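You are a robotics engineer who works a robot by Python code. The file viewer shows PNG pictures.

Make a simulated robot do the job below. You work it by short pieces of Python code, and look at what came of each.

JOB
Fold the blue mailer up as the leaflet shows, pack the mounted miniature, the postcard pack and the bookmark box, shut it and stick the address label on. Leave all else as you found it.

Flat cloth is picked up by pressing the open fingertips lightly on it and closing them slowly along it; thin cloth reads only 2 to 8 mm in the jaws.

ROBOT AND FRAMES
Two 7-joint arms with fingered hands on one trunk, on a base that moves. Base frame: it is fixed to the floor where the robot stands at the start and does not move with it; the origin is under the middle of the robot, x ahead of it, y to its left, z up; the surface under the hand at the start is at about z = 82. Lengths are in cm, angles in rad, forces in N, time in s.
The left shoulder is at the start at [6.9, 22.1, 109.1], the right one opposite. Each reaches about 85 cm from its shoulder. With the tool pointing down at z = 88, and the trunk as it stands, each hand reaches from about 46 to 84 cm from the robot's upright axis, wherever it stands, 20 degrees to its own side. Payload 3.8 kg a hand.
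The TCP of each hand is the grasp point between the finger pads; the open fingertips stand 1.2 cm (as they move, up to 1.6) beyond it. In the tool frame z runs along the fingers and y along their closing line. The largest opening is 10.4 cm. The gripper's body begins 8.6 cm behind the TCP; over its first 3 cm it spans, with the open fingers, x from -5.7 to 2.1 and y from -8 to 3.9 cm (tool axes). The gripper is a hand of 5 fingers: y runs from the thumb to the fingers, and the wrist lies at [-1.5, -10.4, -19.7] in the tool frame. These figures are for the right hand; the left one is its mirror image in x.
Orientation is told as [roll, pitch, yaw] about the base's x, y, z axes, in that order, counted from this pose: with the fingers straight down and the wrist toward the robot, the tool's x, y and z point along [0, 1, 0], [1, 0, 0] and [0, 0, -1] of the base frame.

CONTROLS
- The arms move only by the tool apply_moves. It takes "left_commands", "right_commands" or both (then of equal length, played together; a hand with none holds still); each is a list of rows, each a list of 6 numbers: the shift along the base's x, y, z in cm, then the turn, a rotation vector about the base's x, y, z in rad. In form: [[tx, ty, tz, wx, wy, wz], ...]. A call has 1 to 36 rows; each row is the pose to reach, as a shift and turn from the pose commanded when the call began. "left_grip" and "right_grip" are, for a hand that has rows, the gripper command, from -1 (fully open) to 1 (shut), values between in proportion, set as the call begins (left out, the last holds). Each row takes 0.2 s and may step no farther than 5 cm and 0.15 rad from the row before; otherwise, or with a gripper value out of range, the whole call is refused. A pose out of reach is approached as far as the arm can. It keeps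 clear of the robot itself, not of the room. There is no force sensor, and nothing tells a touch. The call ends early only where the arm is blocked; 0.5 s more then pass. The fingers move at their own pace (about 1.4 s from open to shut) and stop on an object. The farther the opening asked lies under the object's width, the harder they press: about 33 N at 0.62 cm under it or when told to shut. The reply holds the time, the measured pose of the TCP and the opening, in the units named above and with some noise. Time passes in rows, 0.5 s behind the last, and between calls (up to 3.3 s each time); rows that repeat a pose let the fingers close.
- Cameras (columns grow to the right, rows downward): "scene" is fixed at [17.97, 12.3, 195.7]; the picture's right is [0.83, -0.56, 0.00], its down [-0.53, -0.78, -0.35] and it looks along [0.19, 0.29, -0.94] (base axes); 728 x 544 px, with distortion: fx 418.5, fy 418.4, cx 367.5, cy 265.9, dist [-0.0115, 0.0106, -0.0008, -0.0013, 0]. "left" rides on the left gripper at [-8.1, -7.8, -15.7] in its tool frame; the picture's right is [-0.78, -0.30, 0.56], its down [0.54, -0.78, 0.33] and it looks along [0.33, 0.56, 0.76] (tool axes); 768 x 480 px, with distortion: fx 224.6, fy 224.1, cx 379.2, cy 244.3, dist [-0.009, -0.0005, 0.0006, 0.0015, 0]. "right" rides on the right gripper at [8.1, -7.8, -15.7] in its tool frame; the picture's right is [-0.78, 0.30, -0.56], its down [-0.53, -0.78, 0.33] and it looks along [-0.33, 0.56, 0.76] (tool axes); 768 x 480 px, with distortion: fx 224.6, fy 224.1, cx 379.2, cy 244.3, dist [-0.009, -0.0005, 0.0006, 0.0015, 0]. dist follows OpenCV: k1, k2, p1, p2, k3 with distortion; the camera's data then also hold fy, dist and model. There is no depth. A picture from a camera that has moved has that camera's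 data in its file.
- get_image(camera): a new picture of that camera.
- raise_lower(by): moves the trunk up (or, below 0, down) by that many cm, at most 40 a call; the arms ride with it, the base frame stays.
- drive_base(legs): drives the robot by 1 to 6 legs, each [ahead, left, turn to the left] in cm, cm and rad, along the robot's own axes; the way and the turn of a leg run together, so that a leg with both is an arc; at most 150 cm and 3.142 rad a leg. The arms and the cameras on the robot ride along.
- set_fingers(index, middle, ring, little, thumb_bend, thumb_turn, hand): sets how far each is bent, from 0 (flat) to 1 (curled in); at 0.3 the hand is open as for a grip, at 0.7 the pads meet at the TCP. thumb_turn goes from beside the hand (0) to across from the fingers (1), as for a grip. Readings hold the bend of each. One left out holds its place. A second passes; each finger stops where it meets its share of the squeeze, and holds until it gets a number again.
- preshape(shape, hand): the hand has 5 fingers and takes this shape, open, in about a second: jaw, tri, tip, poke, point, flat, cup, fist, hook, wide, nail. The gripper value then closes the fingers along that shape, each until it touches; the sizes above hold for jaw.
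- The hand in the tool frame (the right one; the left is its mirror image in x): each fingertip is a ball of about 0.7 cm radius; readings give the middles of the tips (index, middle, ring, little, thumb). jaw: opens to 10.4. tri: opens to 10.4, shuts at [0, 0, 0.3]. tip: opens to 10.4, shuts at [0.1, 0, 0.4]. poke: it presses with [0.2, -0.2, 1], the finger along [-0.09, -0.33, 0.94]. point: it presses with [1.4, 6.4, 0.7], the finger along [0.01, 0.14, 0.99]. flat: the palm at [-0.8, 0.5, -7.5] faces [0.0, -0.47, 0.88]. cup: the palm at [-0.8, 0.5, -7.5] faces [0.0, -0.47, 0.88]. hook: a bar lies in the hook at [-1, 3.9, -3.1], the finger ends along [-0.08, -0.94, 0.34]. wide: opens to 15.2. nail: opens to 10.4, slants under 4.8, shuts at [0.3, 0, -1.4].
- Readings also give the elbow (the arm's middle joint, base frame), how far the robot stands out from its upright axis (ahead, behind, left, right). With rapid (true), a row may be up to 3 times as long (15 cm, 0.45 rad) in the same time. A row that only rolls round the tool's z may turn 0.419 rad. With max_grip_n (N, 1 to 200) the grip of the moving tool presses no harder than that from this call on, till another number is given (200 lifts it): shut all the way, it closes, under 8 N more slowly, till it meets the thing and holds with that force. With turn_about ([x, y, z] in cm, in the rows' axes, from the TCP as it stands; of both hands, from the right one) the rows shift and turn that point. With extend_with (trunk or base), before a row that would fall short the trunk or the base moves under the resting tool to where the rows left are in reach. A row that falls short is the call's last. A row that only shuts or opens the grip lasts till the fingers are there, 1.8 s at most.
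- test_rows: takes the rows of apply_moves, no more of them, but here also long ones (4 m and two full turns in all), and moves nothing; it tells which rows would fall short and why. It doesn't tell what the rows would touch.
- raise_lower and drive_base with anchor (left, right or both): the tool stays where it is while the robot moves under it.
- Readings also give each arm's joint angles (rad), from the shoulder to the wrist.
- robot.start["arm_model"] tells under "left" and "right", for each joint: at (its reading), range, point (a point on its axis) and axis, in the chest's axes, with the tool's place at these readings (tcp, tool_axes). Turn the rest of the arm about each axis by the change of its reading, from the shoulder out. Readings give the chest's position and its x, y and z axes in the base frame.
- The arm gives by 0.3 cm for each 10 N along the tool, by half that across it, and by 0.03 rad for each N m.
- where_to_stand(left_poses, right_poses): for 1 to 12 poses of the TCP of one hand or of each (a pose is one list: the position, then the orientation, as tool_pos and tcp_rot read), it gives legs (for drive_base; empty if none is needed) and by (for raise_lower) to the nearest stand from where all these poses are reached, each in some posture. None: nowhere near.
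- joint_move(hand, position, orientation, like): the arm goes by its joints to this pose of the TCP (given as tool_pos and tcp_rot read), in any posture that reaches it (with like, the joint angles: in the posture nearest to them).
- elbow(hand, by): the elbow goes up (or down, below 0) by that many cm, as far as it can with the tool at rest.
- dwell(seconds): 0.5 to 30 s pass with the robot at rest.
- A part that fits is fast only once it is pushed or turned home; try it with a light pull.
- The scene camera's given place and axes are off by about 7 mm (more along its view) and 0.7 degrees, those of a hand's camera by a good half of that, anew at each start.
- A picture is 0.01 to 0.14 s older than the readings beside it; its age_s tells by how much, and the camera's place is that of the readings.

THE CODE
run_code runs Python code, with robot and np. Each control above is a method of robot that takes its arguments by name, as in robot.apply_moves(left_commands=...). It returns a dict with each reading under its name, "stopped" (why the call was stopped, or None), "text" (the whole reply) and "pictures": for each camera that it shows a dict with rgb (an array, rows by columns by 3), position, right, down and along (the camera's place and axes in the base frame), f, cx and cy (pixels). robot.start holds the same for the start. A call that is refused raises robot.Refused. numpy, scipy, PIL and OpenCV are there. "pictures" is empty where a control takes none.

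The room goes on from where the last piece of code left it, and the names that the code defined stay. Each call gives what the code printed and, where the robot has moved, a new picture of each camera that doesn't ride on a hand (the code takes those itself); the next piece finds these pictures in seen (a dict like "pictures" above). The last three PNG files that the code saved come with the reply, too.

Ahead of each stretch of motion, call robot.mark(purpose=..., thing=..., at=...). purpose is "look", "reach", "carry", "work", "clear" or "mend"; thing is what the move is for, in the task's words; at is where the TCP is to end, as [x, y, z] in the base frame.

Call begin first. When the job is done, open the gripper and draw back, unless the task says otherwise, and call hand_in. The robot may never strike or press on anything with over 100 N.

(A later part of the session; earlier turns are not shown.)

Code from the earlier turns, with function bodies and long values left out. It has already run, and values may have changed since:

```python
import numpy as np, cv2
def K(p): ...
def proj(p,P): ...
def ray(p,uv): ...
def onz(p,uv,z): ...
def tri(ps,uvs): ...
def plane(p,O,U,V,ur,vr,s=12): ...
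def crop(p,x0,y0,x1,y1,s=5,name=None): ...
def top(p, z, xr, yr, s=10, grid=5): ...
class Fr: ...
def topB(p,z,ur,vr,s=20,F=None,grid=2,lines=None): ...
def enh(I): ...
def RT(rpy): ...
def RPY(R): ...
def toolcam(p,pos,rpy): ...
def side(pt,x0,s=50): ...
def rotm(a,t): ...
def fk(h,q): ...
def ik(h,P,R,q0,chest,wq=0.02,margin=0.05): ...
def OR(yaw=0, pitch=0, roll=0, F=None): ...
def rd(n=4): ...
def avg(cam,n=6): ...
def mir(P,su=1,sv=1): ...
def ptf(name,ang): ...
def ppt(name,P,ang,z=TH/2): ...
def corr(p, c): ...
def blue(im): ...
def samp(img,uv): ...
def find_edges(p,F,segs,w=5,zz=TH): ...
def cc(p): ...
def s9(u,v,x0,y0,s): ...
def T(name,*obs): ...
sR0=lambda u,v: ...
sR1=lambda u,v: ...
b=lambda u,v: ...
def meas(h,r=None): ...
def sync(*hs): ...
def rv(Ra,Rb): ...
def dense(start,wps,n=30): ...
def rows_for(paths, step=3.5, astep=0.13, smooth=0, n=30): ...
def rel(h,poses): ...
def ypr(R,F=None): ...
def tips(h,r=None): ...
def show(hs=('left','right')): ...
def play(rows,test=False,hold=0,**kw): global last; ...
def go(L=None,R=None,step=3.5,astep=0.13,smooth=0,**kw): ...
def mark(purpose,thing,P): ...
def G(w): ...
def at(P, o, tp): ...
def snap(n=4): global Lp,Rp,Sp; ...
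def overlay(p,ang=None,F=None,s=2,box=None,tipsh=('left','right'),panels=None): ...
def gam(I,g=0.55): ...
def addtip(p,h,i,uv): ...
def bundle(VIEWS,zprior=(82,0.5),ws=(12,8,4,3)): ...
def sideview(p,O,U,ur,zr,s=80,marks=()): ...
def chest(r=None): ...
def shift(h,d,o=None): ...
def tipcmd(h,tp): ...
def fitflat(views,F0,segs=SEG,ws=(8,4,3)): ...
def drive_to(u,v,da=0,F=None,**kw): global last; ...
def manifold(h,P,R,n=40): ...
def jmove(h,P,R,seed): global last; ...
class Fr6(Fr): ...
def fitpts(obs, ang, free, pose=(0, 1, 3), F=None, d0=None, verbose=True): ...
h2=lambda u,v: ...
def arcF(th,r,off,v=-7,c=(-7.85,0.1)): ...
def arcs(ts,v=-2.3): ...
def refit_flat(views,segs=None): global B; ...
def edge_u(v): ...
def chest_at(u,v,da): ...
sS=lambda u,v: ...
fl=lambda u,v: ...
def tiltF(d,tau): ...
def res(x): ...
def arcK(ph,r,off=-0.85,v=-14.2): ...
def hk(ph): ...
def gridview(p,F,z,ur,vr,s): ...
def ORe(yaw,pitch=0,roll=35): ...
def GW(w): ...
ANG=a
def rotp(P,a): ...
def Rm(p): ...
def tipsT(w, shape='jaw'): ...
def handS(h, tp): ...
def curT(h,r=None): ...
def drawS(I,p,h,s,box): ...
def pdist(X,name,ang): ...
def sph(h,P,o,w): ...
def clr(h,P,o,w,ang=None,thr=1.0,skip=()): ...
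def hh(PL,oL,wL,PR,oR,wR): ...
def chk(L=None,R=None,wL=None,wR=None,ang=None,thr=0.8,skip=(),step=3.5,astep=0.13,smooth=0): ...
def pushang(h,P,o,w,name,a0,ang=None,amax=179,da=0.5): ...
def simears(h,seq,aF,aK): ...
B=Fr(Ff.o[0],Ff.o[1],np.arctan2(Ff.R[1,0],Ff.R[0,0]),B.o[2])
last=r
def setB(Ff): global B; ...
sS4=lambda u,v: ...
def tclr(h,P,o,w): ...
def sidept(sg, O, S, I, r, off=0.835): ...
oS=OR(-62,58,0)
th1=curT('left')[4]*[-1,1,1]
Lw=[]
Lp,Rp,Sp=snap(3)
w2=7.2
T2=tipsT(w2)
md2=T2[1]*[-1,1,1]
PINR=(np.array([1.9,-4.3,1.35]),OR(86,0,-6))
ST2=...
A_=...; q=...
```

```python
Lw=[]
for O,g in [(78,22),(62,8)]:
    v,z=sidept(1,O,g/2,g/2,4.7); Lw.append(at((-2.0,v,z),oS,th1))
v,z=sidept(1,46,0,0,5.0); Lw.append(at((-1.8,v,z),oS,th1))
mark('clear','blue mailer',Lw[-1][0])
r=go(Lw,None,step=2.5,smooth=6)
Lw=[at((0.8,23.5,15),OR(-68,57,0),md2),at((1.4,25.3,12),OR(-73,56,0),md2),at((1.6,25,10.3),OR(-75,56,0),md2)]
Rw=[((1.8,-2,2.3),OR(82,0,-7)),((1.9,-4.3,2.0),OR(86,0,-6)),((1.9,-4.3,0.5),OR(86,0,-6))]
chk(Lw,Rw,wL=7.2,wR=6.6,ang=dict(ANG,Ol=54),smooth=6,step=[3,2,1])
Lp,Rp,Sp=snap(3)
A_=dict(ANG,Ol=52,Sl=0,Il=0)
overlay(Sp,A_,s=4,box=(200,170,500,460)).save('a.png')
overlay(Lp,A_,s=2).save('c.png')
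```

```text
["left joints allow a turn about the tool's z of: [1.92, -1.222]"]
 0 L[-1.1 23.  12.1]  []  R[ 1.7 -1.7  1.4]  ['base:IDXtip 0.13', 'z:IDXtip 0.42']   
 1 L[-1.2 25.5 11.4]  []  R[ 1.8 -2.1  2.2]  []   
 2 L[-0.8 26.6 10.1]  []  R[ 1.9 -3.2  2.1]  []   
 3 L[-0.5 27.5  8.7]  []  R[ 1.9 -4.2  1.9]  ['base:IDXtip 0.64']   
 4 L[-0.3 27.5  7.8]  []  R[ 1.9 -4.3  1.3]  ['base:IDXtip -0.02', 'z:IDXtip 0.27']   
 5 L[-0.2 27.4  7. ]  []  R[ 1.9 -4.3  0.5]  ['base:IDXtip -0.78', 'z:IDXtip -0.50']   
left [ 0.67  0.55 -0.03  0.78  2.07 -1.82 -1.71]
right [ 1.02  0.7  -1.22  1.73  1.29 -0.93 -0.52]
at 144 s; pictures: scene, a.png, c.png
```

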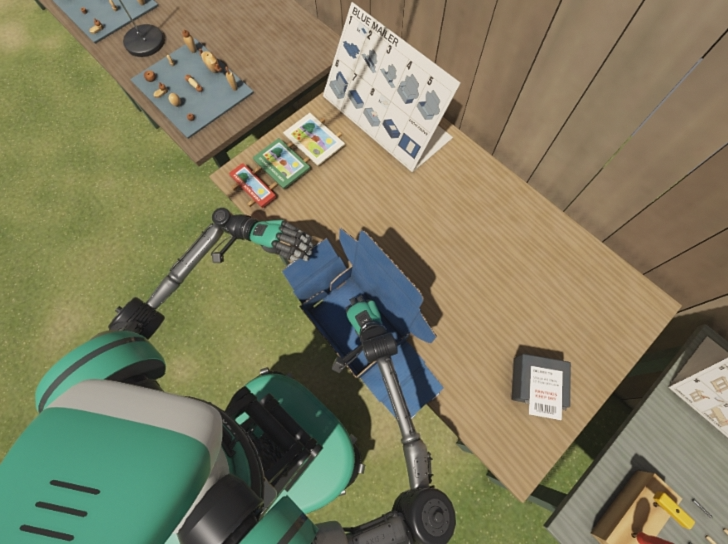

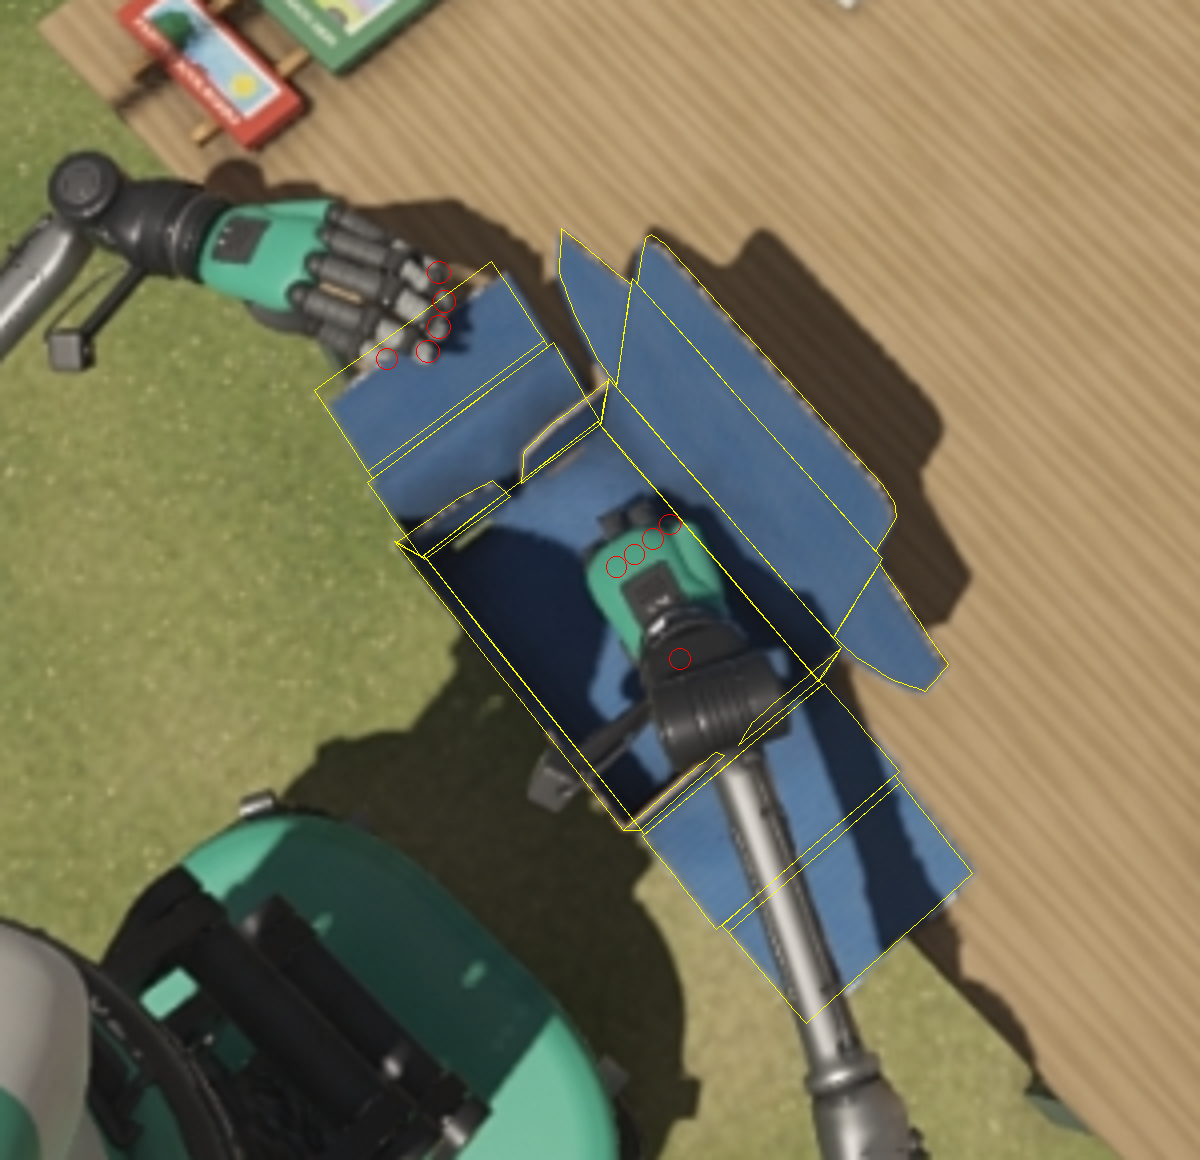

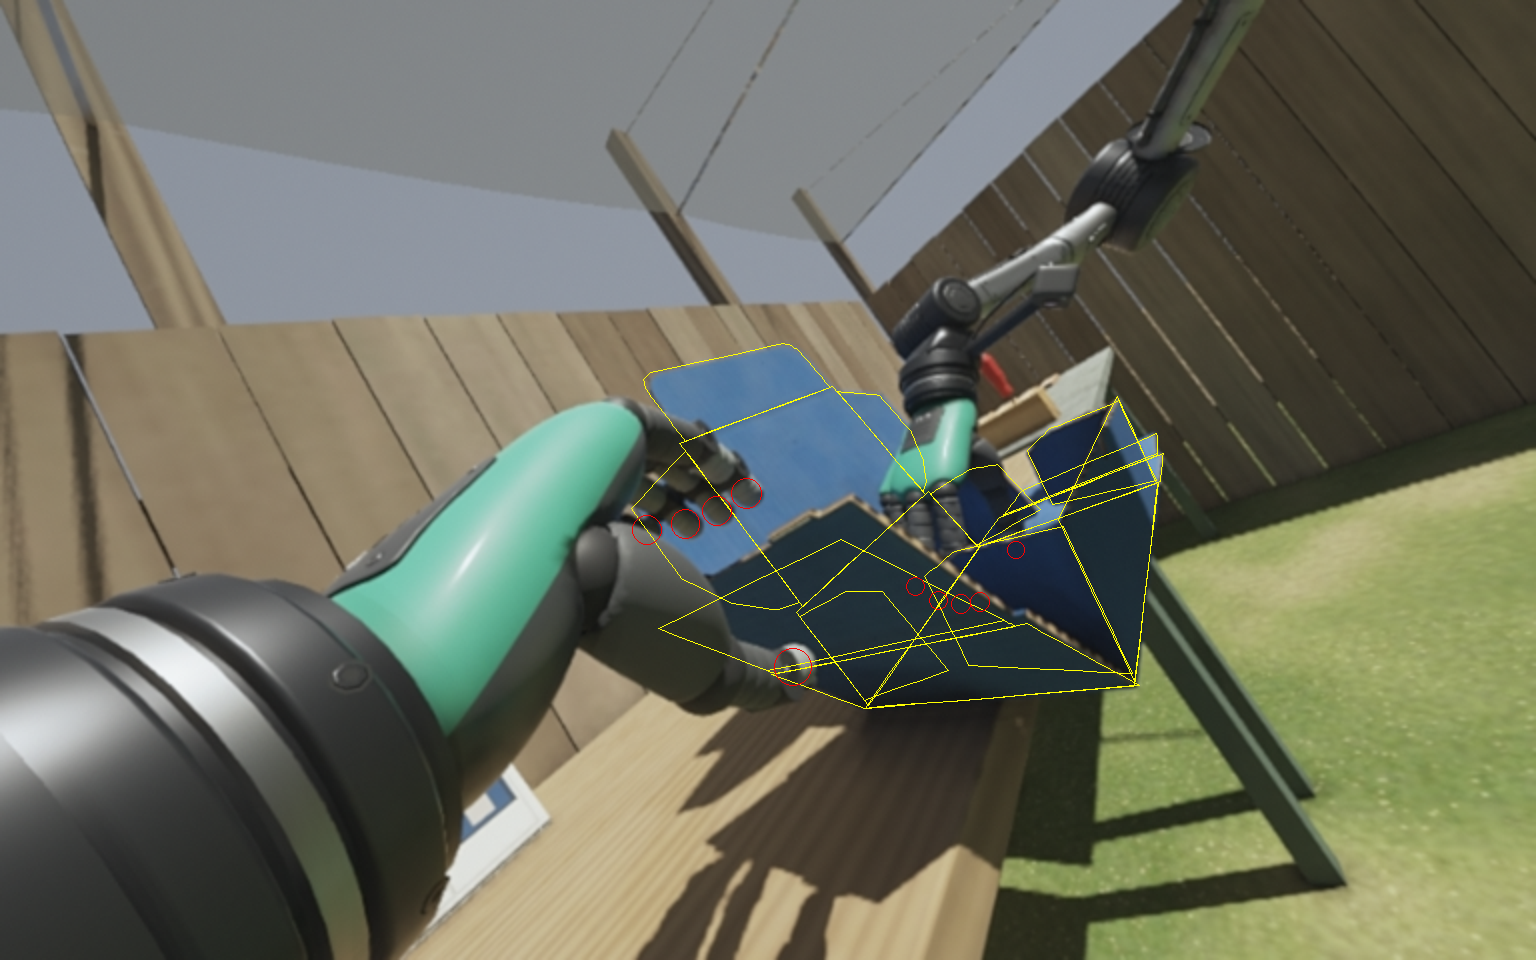

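```python
ANG.update(Ol=55,Sl=5,Il=5)
Lw=[at((0.8,22,15.6),OR(-68,57,0),md2),at((1.4,23.8,13),OR(-73,56,0),md2),at((1.6,23,10.9),OR(-76,56,0),md2)]
chk(Lw,Rw,wL=7.2,wR=6.6,smooth=6,step=[3,2,1])
mark('reach','blue mailer',Lw[-1][0])
r=go(Lw,Rw,step=[2.5,2,1],smooth=5,left_grip=G(7.2),right_grip=GW(6.6))
show()
md2=curT('left')[1]*[-1,1,1]
Lw=[]
for O,g,pit,yw,rr in [(58,10,56,-79,5.4),(73,20,54,-84,5.4),(90,34,48,-88,5.4),(90,62,38,-90,5.4),(90,90,25,-90,5.4)]:
    v,z=sidept(1,O,g/2,g/2,rr); Lw.append(at((1.6,v,z),OR(yw,pit,0),md2))
mark('work','blue mailer',Lw[-1][0])
r=go(Lw,None,step=1.8,astep=0.1,smooth=6)
show()
Lp,Rp,Sp=snap(3)
A_=dict(ANG,Ol=90,Sl=45,Il=45)
overlay(Sp,A_,s=4,box=(200,170,500,460)).save('a.png')
overlay(Rp,A_,s=2).save('b.png')
overlay(Lp,A_,s=2).save('c.png')
```

```text
0 L[-1.1 22.9 12.3]  []  R[ 1.8 -1.8  1.7]  ['base:IDXtip 0.45']   
 1 L[-1.  24.7 11.5]  []  R[ 1.8 -2.7  2.2]  []   
 2 L[-0.6 25.7 10.2]  []  R[ 1.9 -3.8  2.1]  ['base:IDXtip 0.78']   
 3 L[-0.4 25.9  9.1]  []  R[ 1.9 -4.3  1.6]  ['base:IDXtip 0.35', 'z:IDXtip 0.64']   
 4 L[-0.3 25.7  8.4]  []  R[ 1.9 -4.3  1.1]  ['base:IDXtip -0.22', 'z:IDXtip 0.07']   
 5 L[-0.1 25.4  7.6]  []  R[ 1.9 -4.3  0.5]  ['base:IDXtip -0.78', 'z:IDXtip -0.50']   
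left [ 0.62  0.54 -0.03  0.89  2.08 -1.78 -1.66]
right [ 1.02  0.7  -1.22  1.73  1.29 -0.93 -0.52]
["left joints allow a turn about the tool's z of: [0.349, -4.712]", "right joints allow a turn about the tool's z of: [2.269, -2.618]"]
left: tcp [-0.12 25.24  7.64] ypr [-75.9  56.3  -0.1] dev [ 0.01 -0.15  0.08] [-0.006 -0.    -0.001] w 7.19 idx [-0.03 22.36 10.93] mid [ 1.6  22.8  11.04] thumb [-0.56 27.36  3.71]
   bend [0.42, 0.42, 0.42, 0.42, 0.43, 0.99] q [0.623, 0.583, -0.122, 0.894, 2.178, -1.747, -1.677] elbow [-33.  33.  16.]
right: tcp [ 1.97 -4.3   1.38] ypr [85.9  0.5 -6.2] dev [ 0.07 -0.    0.88] [ 0.009 -0.004 -0.002] w 6.81 idx [ 1.69 -0.38  0.98] mid [ 3.34 -0.34  1.15] thumb [ 1.65 -8.47  0.97]
   bend [0.45, 0.44, 0.44, 0.44, 0.43, 0.99] q [1.105, 0.731, -1.299, 1.749, 1.332, -0.885, -0.492] elbow [-16. -43.  24.]
["left joints allow a turn about the tool's z of: [1.92, -3.84]"]
left: tcp [ 0.6  10.77  7.57] ypr [-89.9  25.4  -0.1] dev [0.08 0.27 0.12] [-0.007  0.001  0.001] w 7.13 idx [0.03 6.74 9.01] mid [1.68 6.64 9.13] thumb [ 0.69 14.65  5.31]
   bend [0.42, 0.42, 0.42, 0.42, 0.43, 0.99] q [0.724, 0.553, -0.473, 1.384, 1.787, -1.527, -1.333] elbow [-30.  31.  17.]
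right: tcp [ 1.94 -4.2   1.35] ypr [85.9  0.2 -6.3] dev [0.04 0.1  0.85] [ 0.003 -0.005 -0.002] w 5.85 idx [ 1.69 -0.41  0.9 ] mid [ 3.31 -0.24  1.1 ] thumb [ 1.8  -7.45  1.08]
   bend [0.46, 0.45, 0.44, 0.44, 0.49, 1.0] q [1.105, 0.724, -1.302, 1.744, 1.325, -0.887, -0.49] elbow [-16. -43.  24.]
at 150 s; pictures: scene, a.png, b.png, c.png
```

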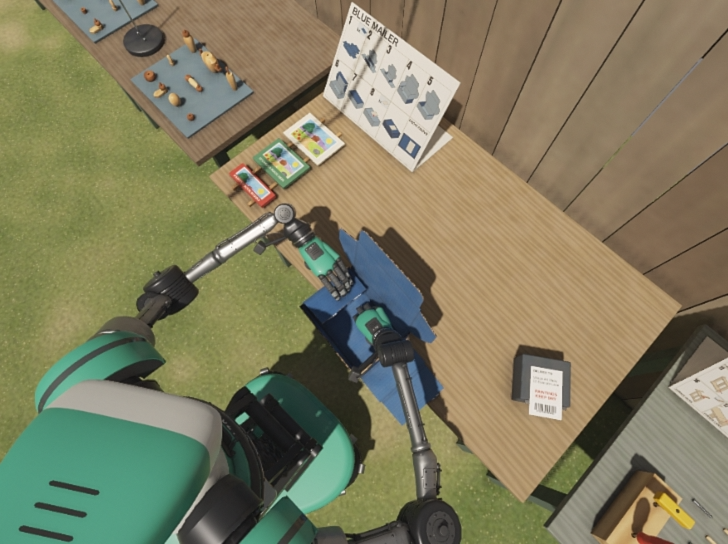

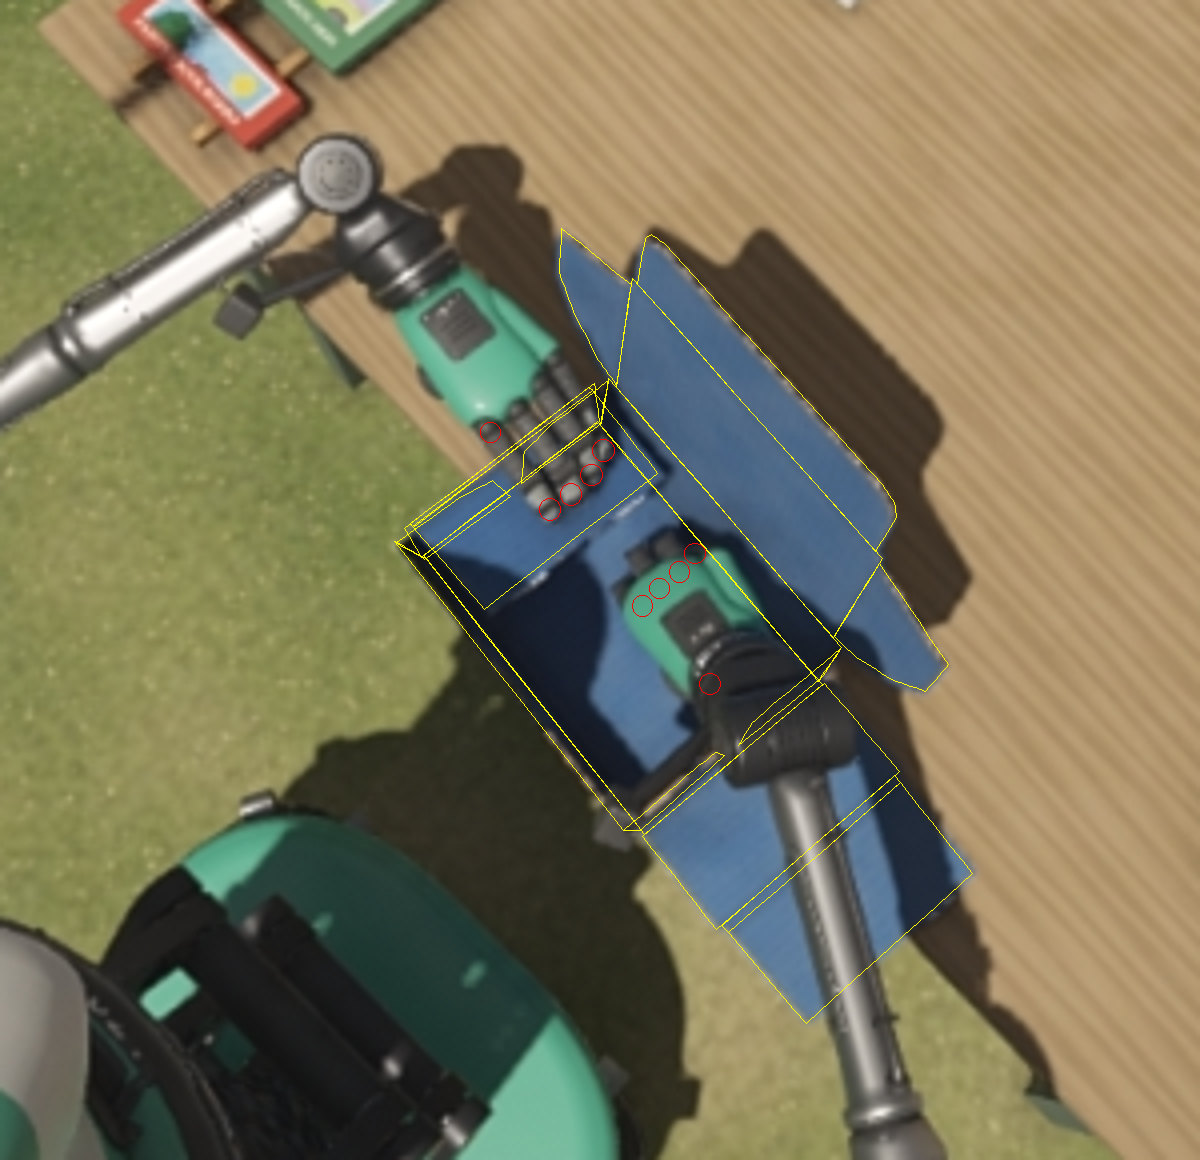

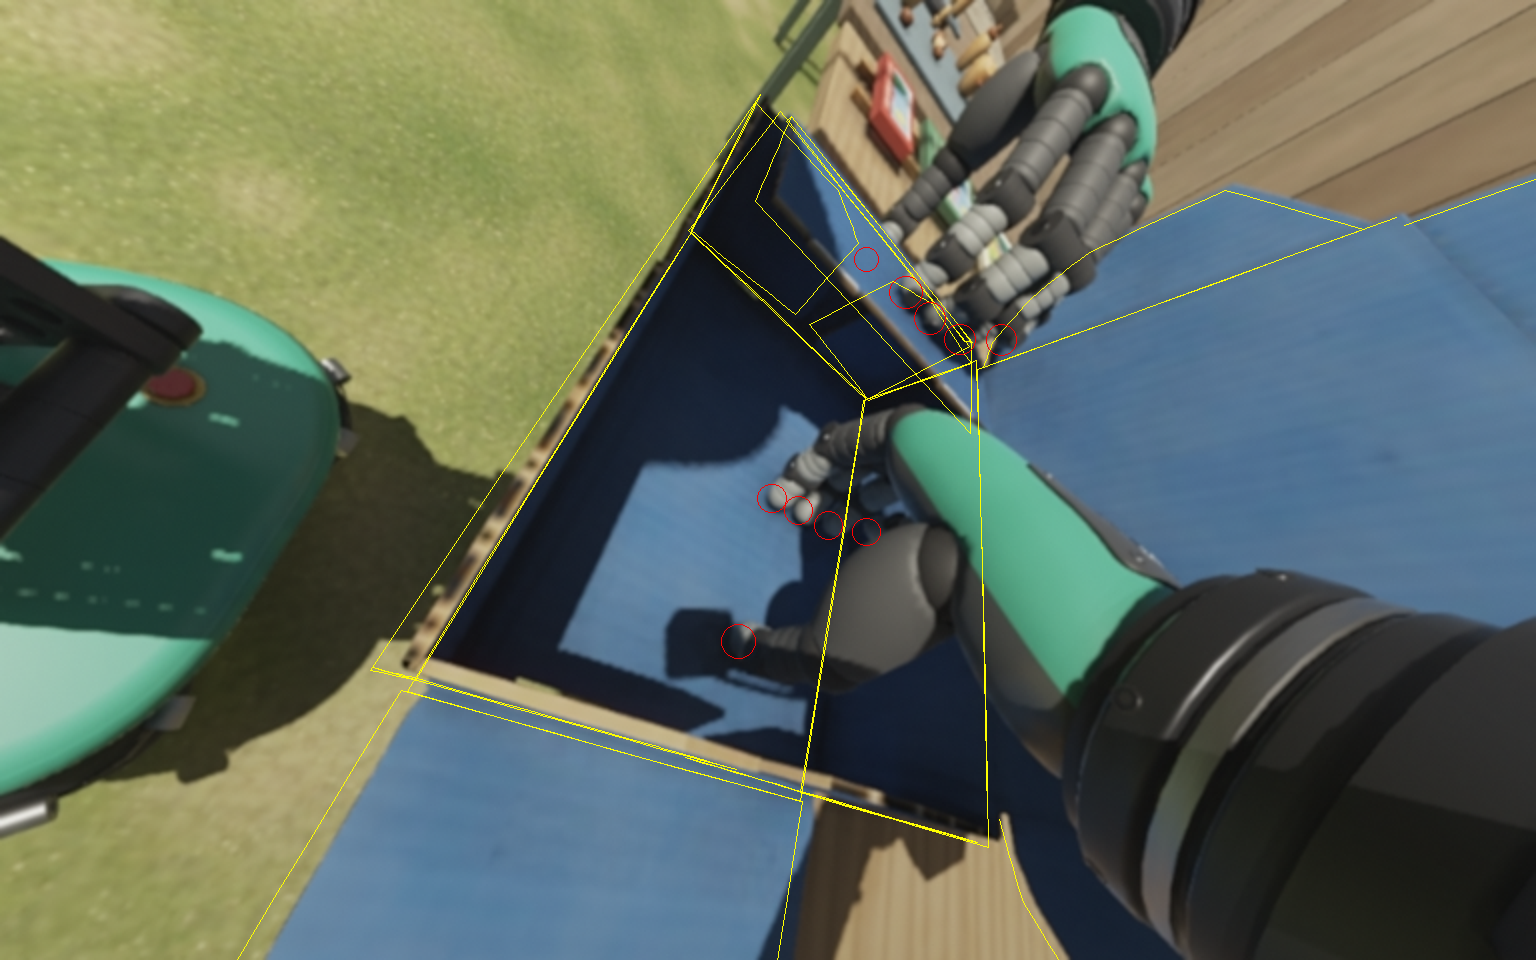

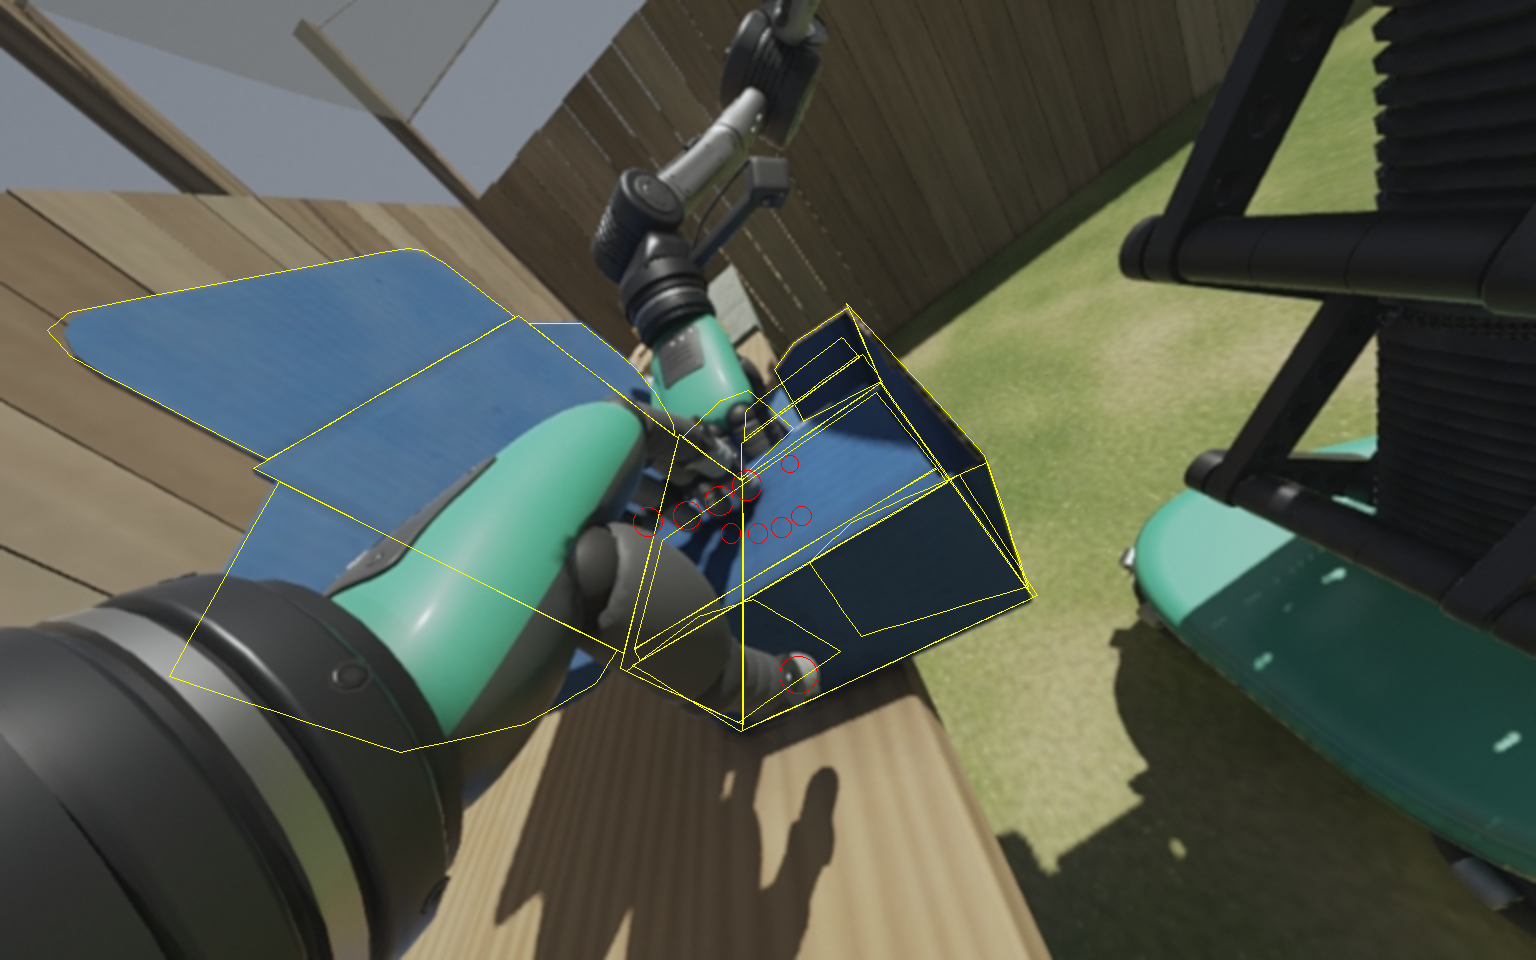

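```python
bx=(380,130,540,320); I=gam(overlay(Lp,A_,s=6,box=bx,panels=('Ol','Sl','Il','F')),0.6); I.save('a.png')
bx=(340,30,520,230); gam(overlay(Rp,A_,s=6,box=bx,panels=('Ol','Sl','Il','F')),0.6).save('b.png')
bx=(290,255,380,335); gam(overlay(Sp,A_,s=12,box=bx,panels=('Ol','Sl','Il','F')),0.7).save('c.png')
```

```text
at 150 s; pictures: a.png, b.png, c.png
```

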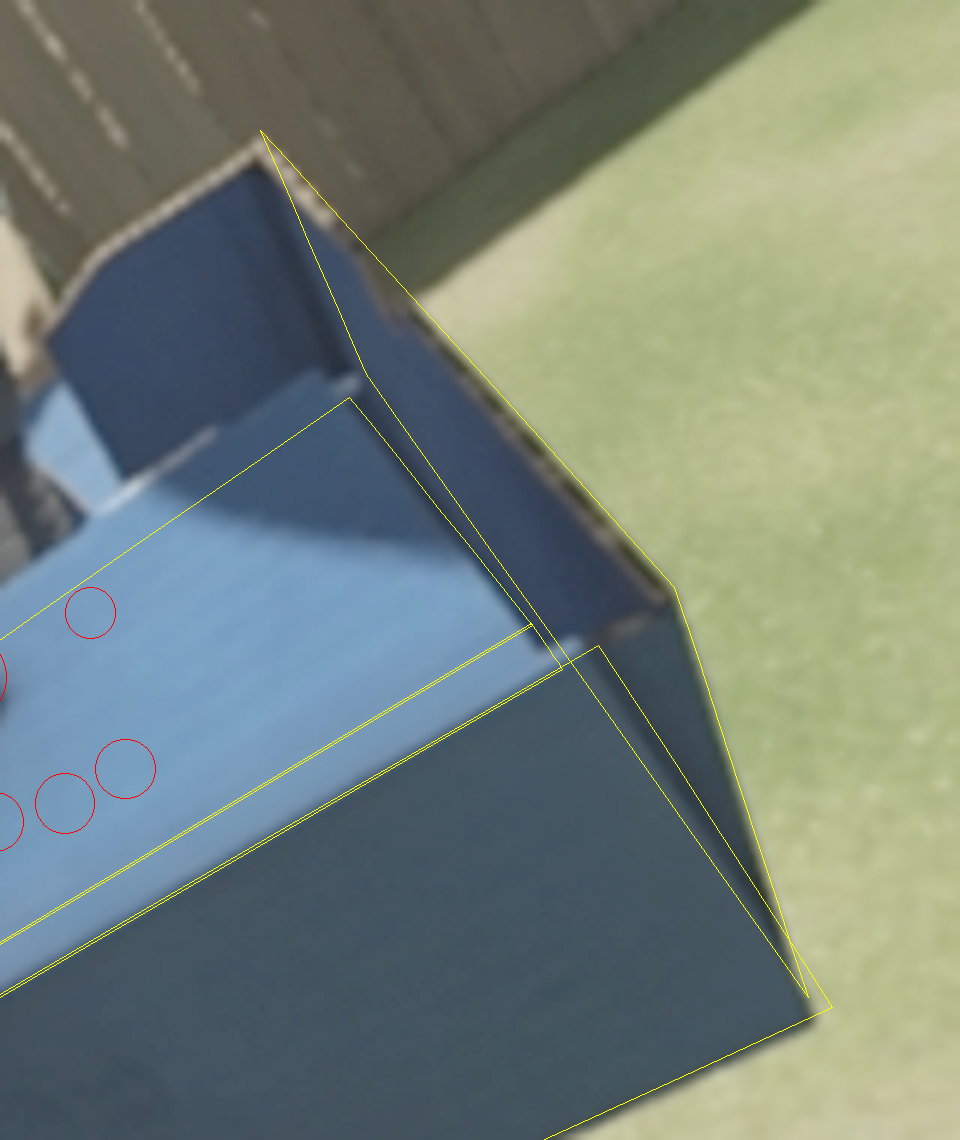

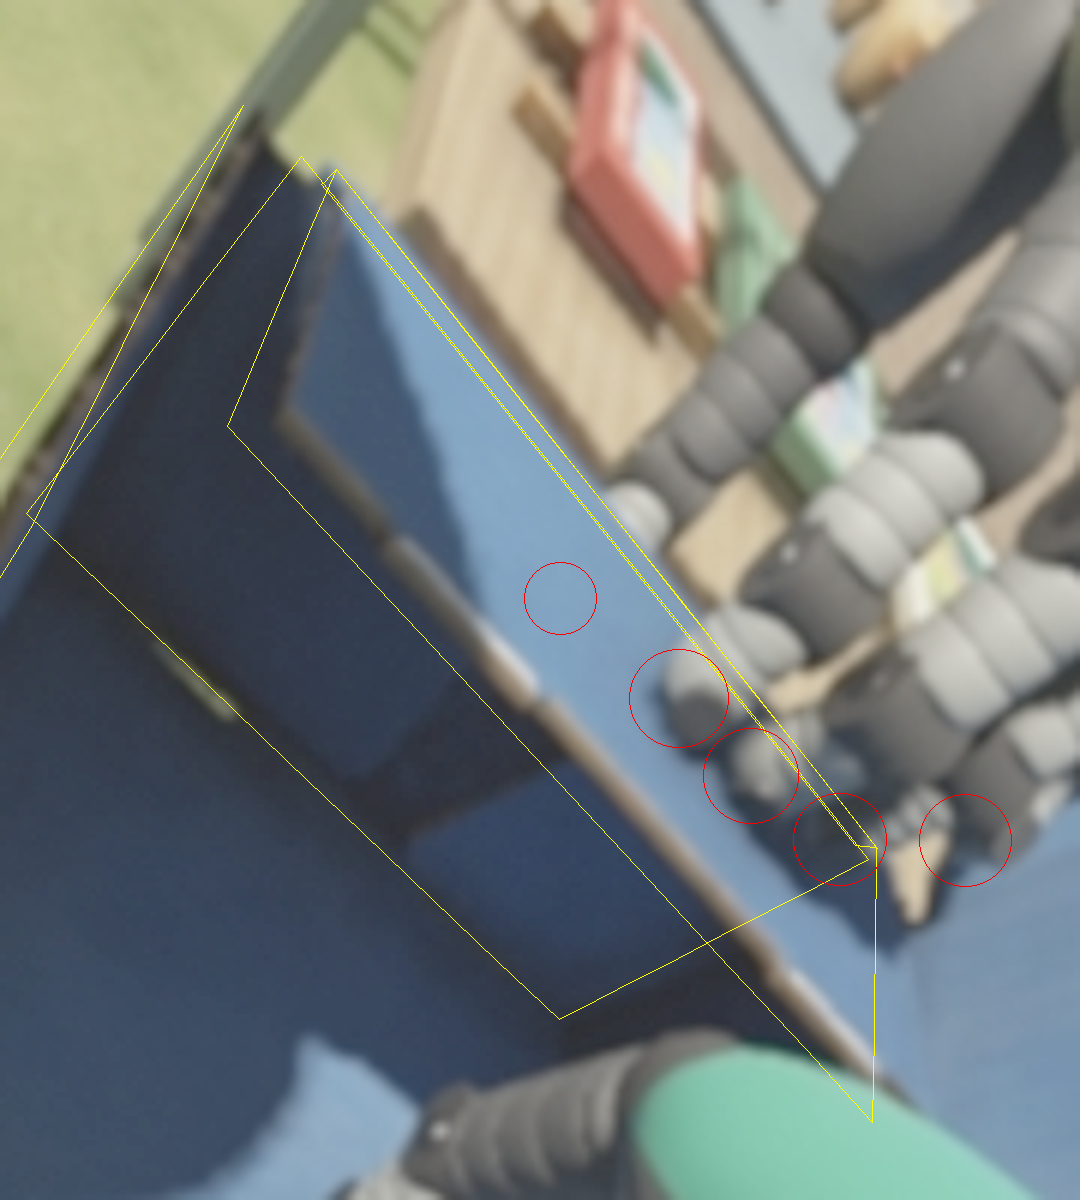

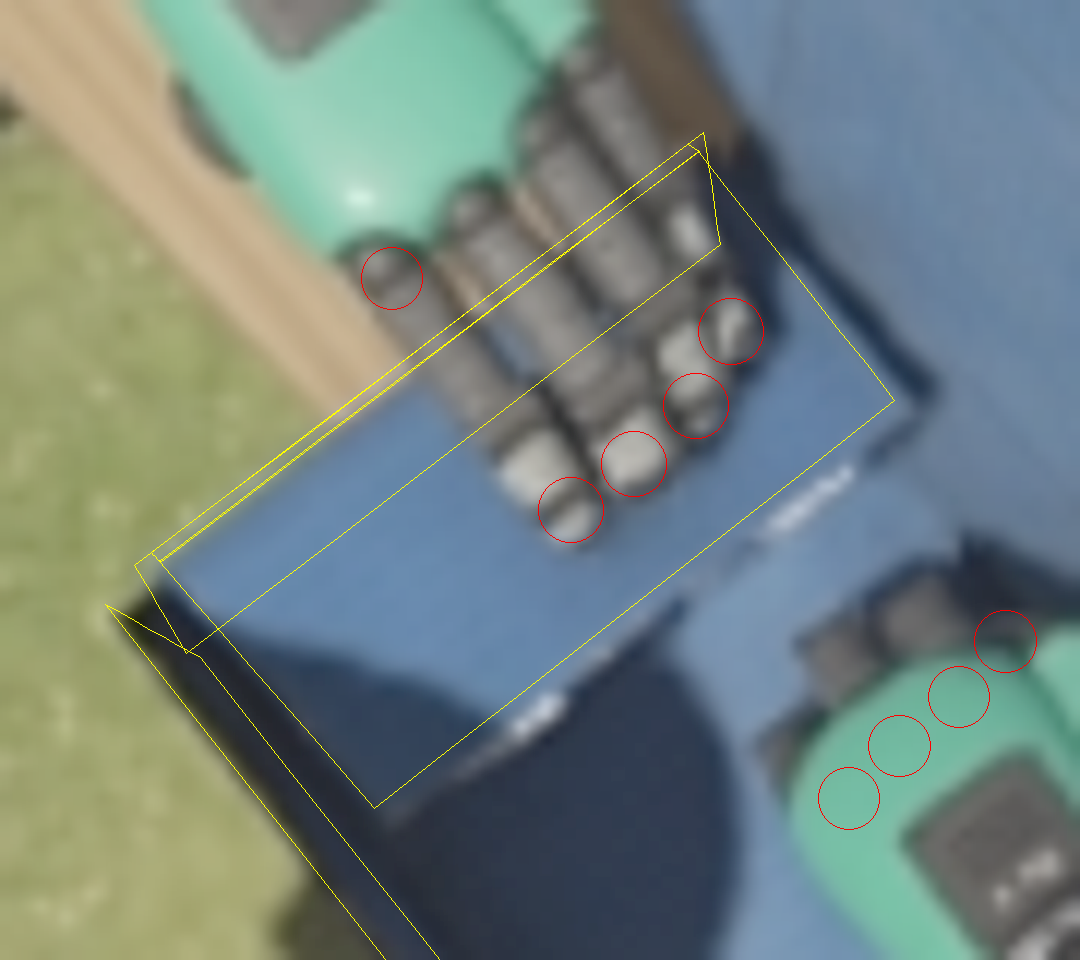

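```python
Lw=[]
for O,g,pit,yw,rr in [(91,105,18,-90,5.35),(91,120,11,-90,5.3),(90,137,4,-90,5.25),(90,155,-2,-90,5.2)]:
    v,z=sidept(1,O,g/2,g/2,rr); Lw.append(at((1.6,v,z),OR(yw,pit,0),md2))
mark('work','blue mailer',Lw[-1][0])
r=go(Lw,None,step=1.0,astep=0.08,smooth=6)
show()
Lp,Rp,Sp=snap(3)
A_=dict(ANG,Ol=90,Sl=77,Il=77)
bx=(280,30,540,300); gam(overlay(Rp,A_,s=4,box=bx,panels=('Ol','Sl','Il','F','base')),0.55).save('b.png')
bx=(280,100,560,400); gam(overlay(Lp,A_,s=4,box=bx,panels=('Ol','Sl','Il','F','base')),0.55).save('a.png')
bx=(285,245,405,365); gam(overlay(Sp,A_,s=9,box=bx,panels=('Ol','Sl','Il','F','base')),0.7).save('c.png')
```

```text
["left joints allow a turn about the tool's z of: [2.094, -2.967]"]
left: tcp [ 0.56 12.97  4.33] ypr [-90.   -1.4   0.2] dev [ 0.04 -0.02  0.34] [-0.011 -0.003 -0.001] w 7.34 idx [0.02 8.51 3.83] mid [1.67 8.55 3.88] thumb [ 0.66 17.45  4.06]
   bend [0.41, 0.41, 0.42, 0.42, 0.43, 0.99] q [0.836, 0.599, -0.675, 1.501, 1.445, -1.543, -1.148] elbow [-29.  32.  19.]
right: tcp [ 1.93 -4.25  1.35] ypr [85.7  0.3 -6.4] dev [0.03 0.05 0.85] [ 0.005 -0.007 -0.004] w 5.87 idx [ 1.69 -0.46  0.91] mid [ 3.32 -0.29  1.11] thumb [ 1.79 -7.5   1.07]
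   bend [0.46, 0.45, 0.44, 0.44, 0.49, 1.0] q [1.105, 0.724, -1.302, 1.744, 1.325, -0.887, -0.489] elbow [-16. -43.  24.]
at 151 s; pictures: scene, b.png, a.png, c.png
```

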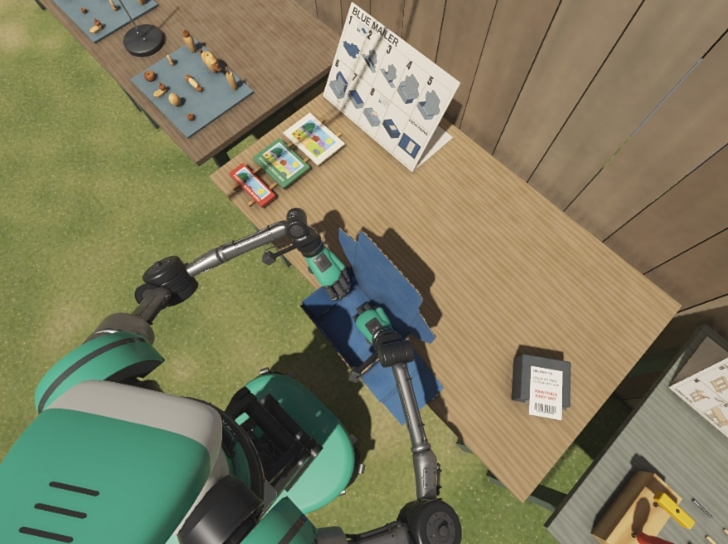

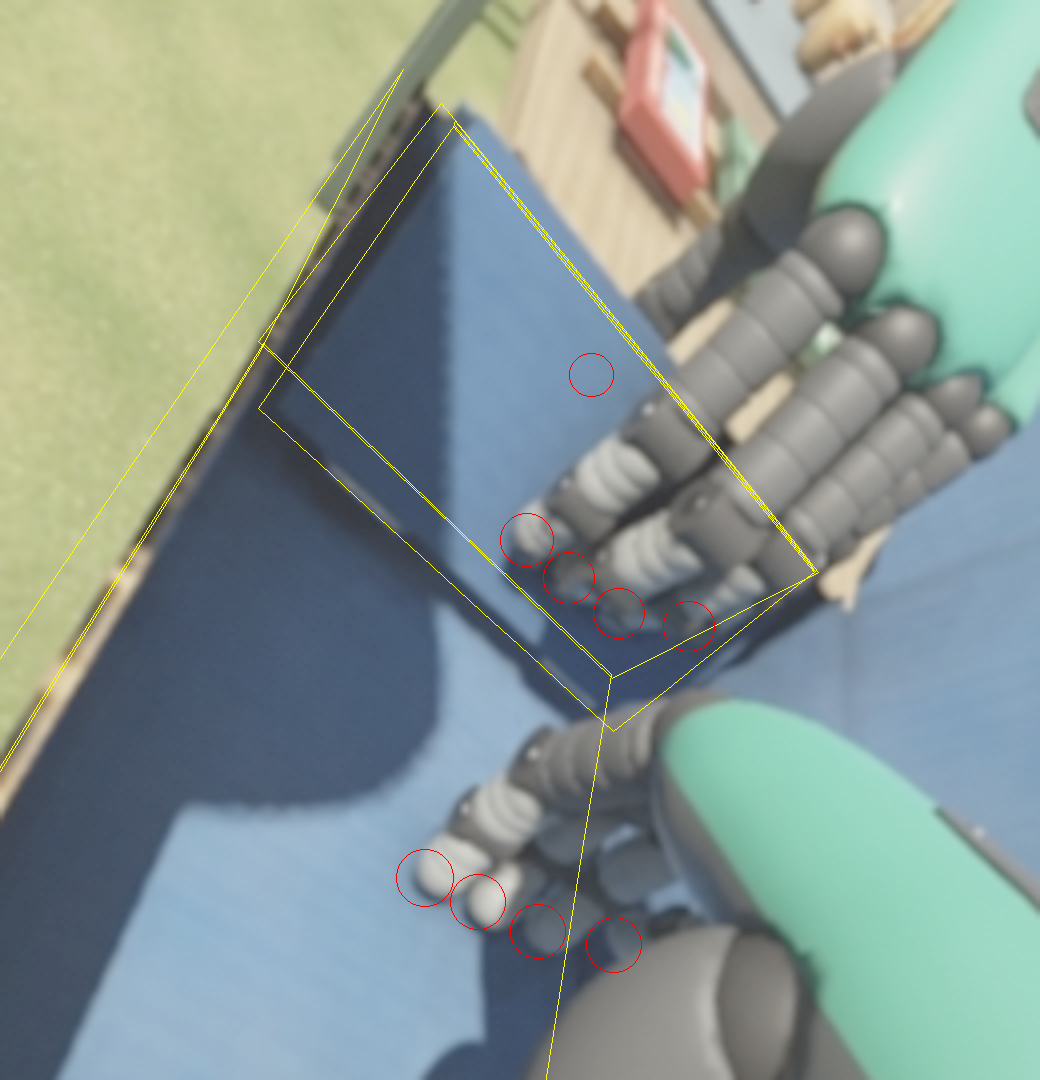

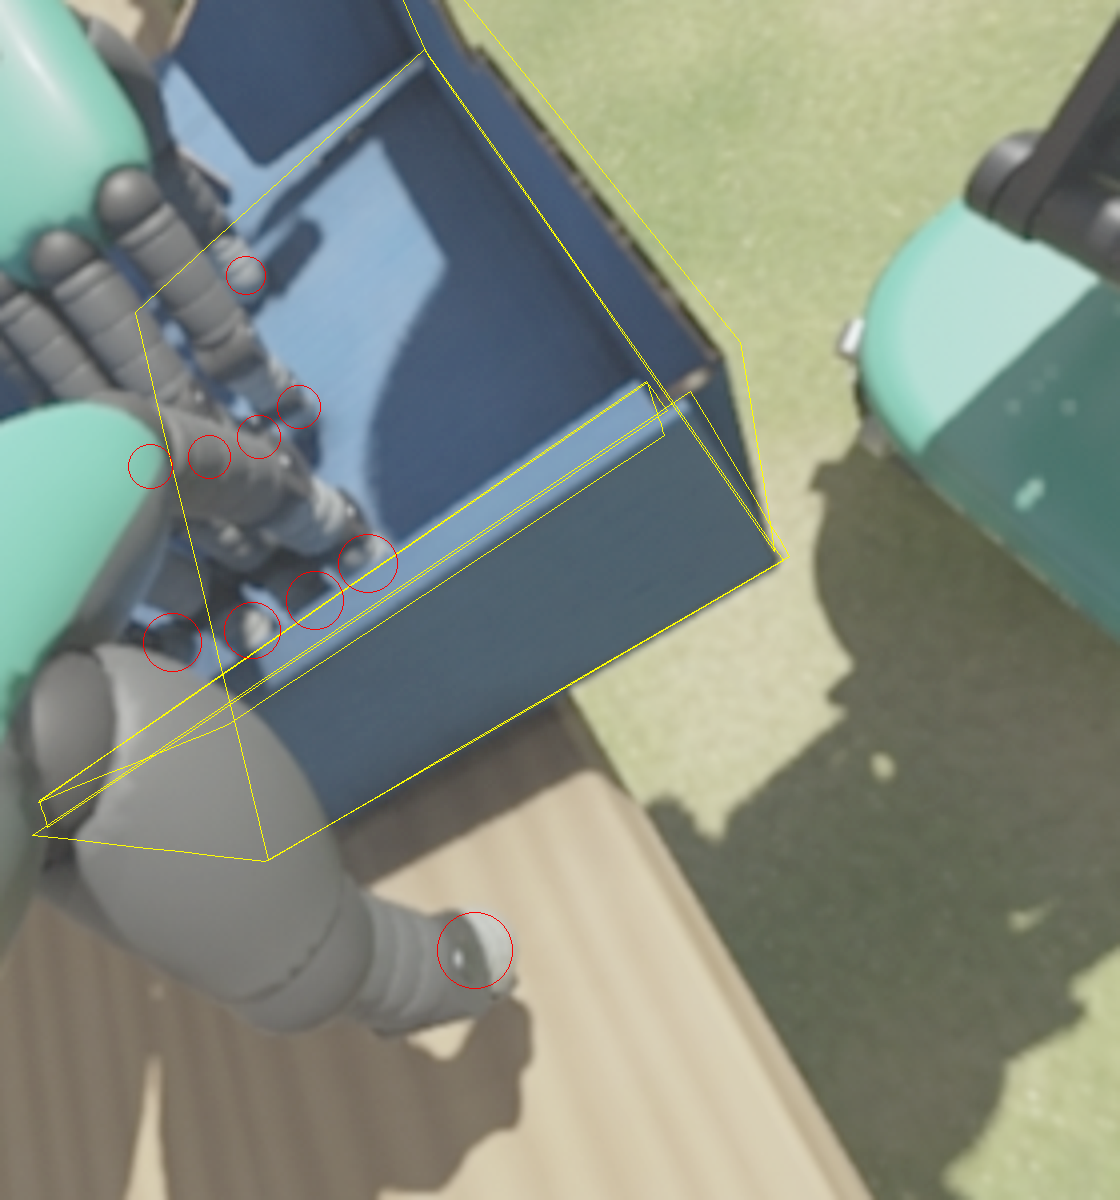

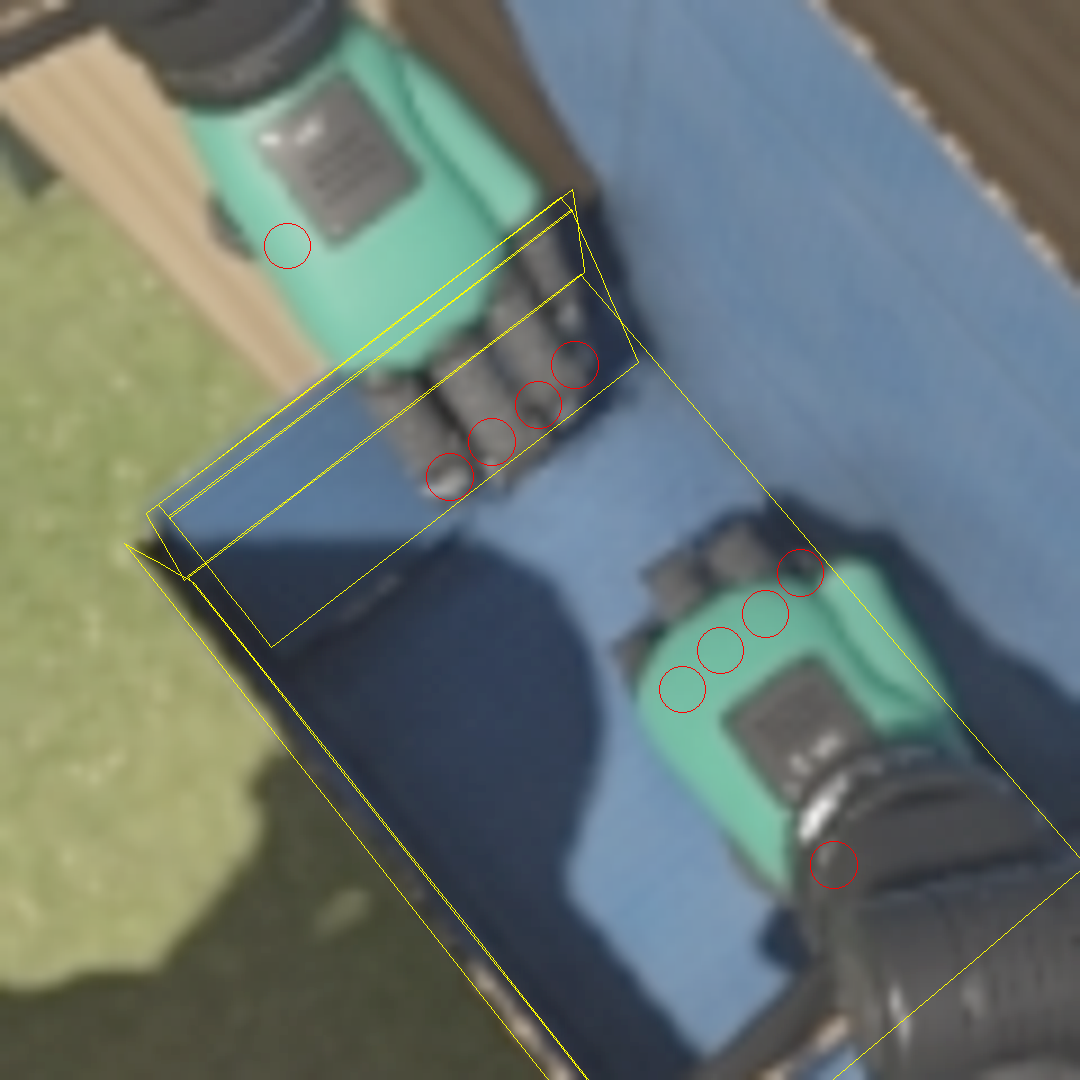

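```python
Lw=[at((1.6,9.7,2.9),OR(-90,-5,0),md2),at((1.6,10.7,2.6),OR(-90,-6,0),md2),at((1.6,11.25,2.4),OR(-90,-6,0),md2)]
mark('work','blue mailer',Lw[-1][0])
r=go(Lw,None,step=0.55,astep=0.08,smooth=4)
show()
Lp,Rp,Sp=snap(4)
A_=dict(ANG,Ol=90,Sl=90,Il=90,F=86,K=84)
def look3(A_,pn=('Ol','Sl','Il','F','base')):
    bx=(280,30,540,300); gam(overlay(Rp,A_,s=4,box=bx,panels=pn),0.55).save('b.png')
    bx=(280,100,560,400); gam(overlay(Lp,A_,s=4,box=bx,panels=pn),0.55).save('a.png')
    bx=(285,245,405,365); gam(overlay(Sp,A_,s=9,box=bx,panels=pn),0.7).save('c.png')
look3(A_)
```

```text
["left joints allow a turn about the tool's z of: [2.094, -2.618]"]
left: tcp [ 0.83 14.94  3.97] ypr [-90.2  -4.7   0.2] dev [ 0.31 -0.61  0.69] [-0.023 -0.003 -0.003] w 7.12 idx [ 0.19 10.77  3.17] mid [ 1.92 10.58  3.14] thumb [ 0.93 19.42  3.96]
   bend [0.42, 0.42, 0.43, 0.42, 0.43, 0.99] q [0.85, 0.621, -0.689, 1.492, 1.417, -1.56, -1.168] elbow [-29.  33.  19.]
right: tcp [ 1.86 -4.15  1.27] ypr [85.9  0.2 -6.3] dev [-0.04  0.15  0.77] [ 0.003 -0.005 -0.001] w 5.98 idx [1.58 0.11 0.9 ] mid [ 3.23 -0.19  1.02] thumb [ 1.81 -7.54  0.94]
   bend [0.44, 0.45, 0.44, 0.44, 0.49, 1.0] q [1.103, 0.723, -1.304, 1.744, 1.325, -0.887, -0.489] elbow [-16. -43.  24.]
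at 153 s; pictures: scene, b.png, a.png, c.png
```

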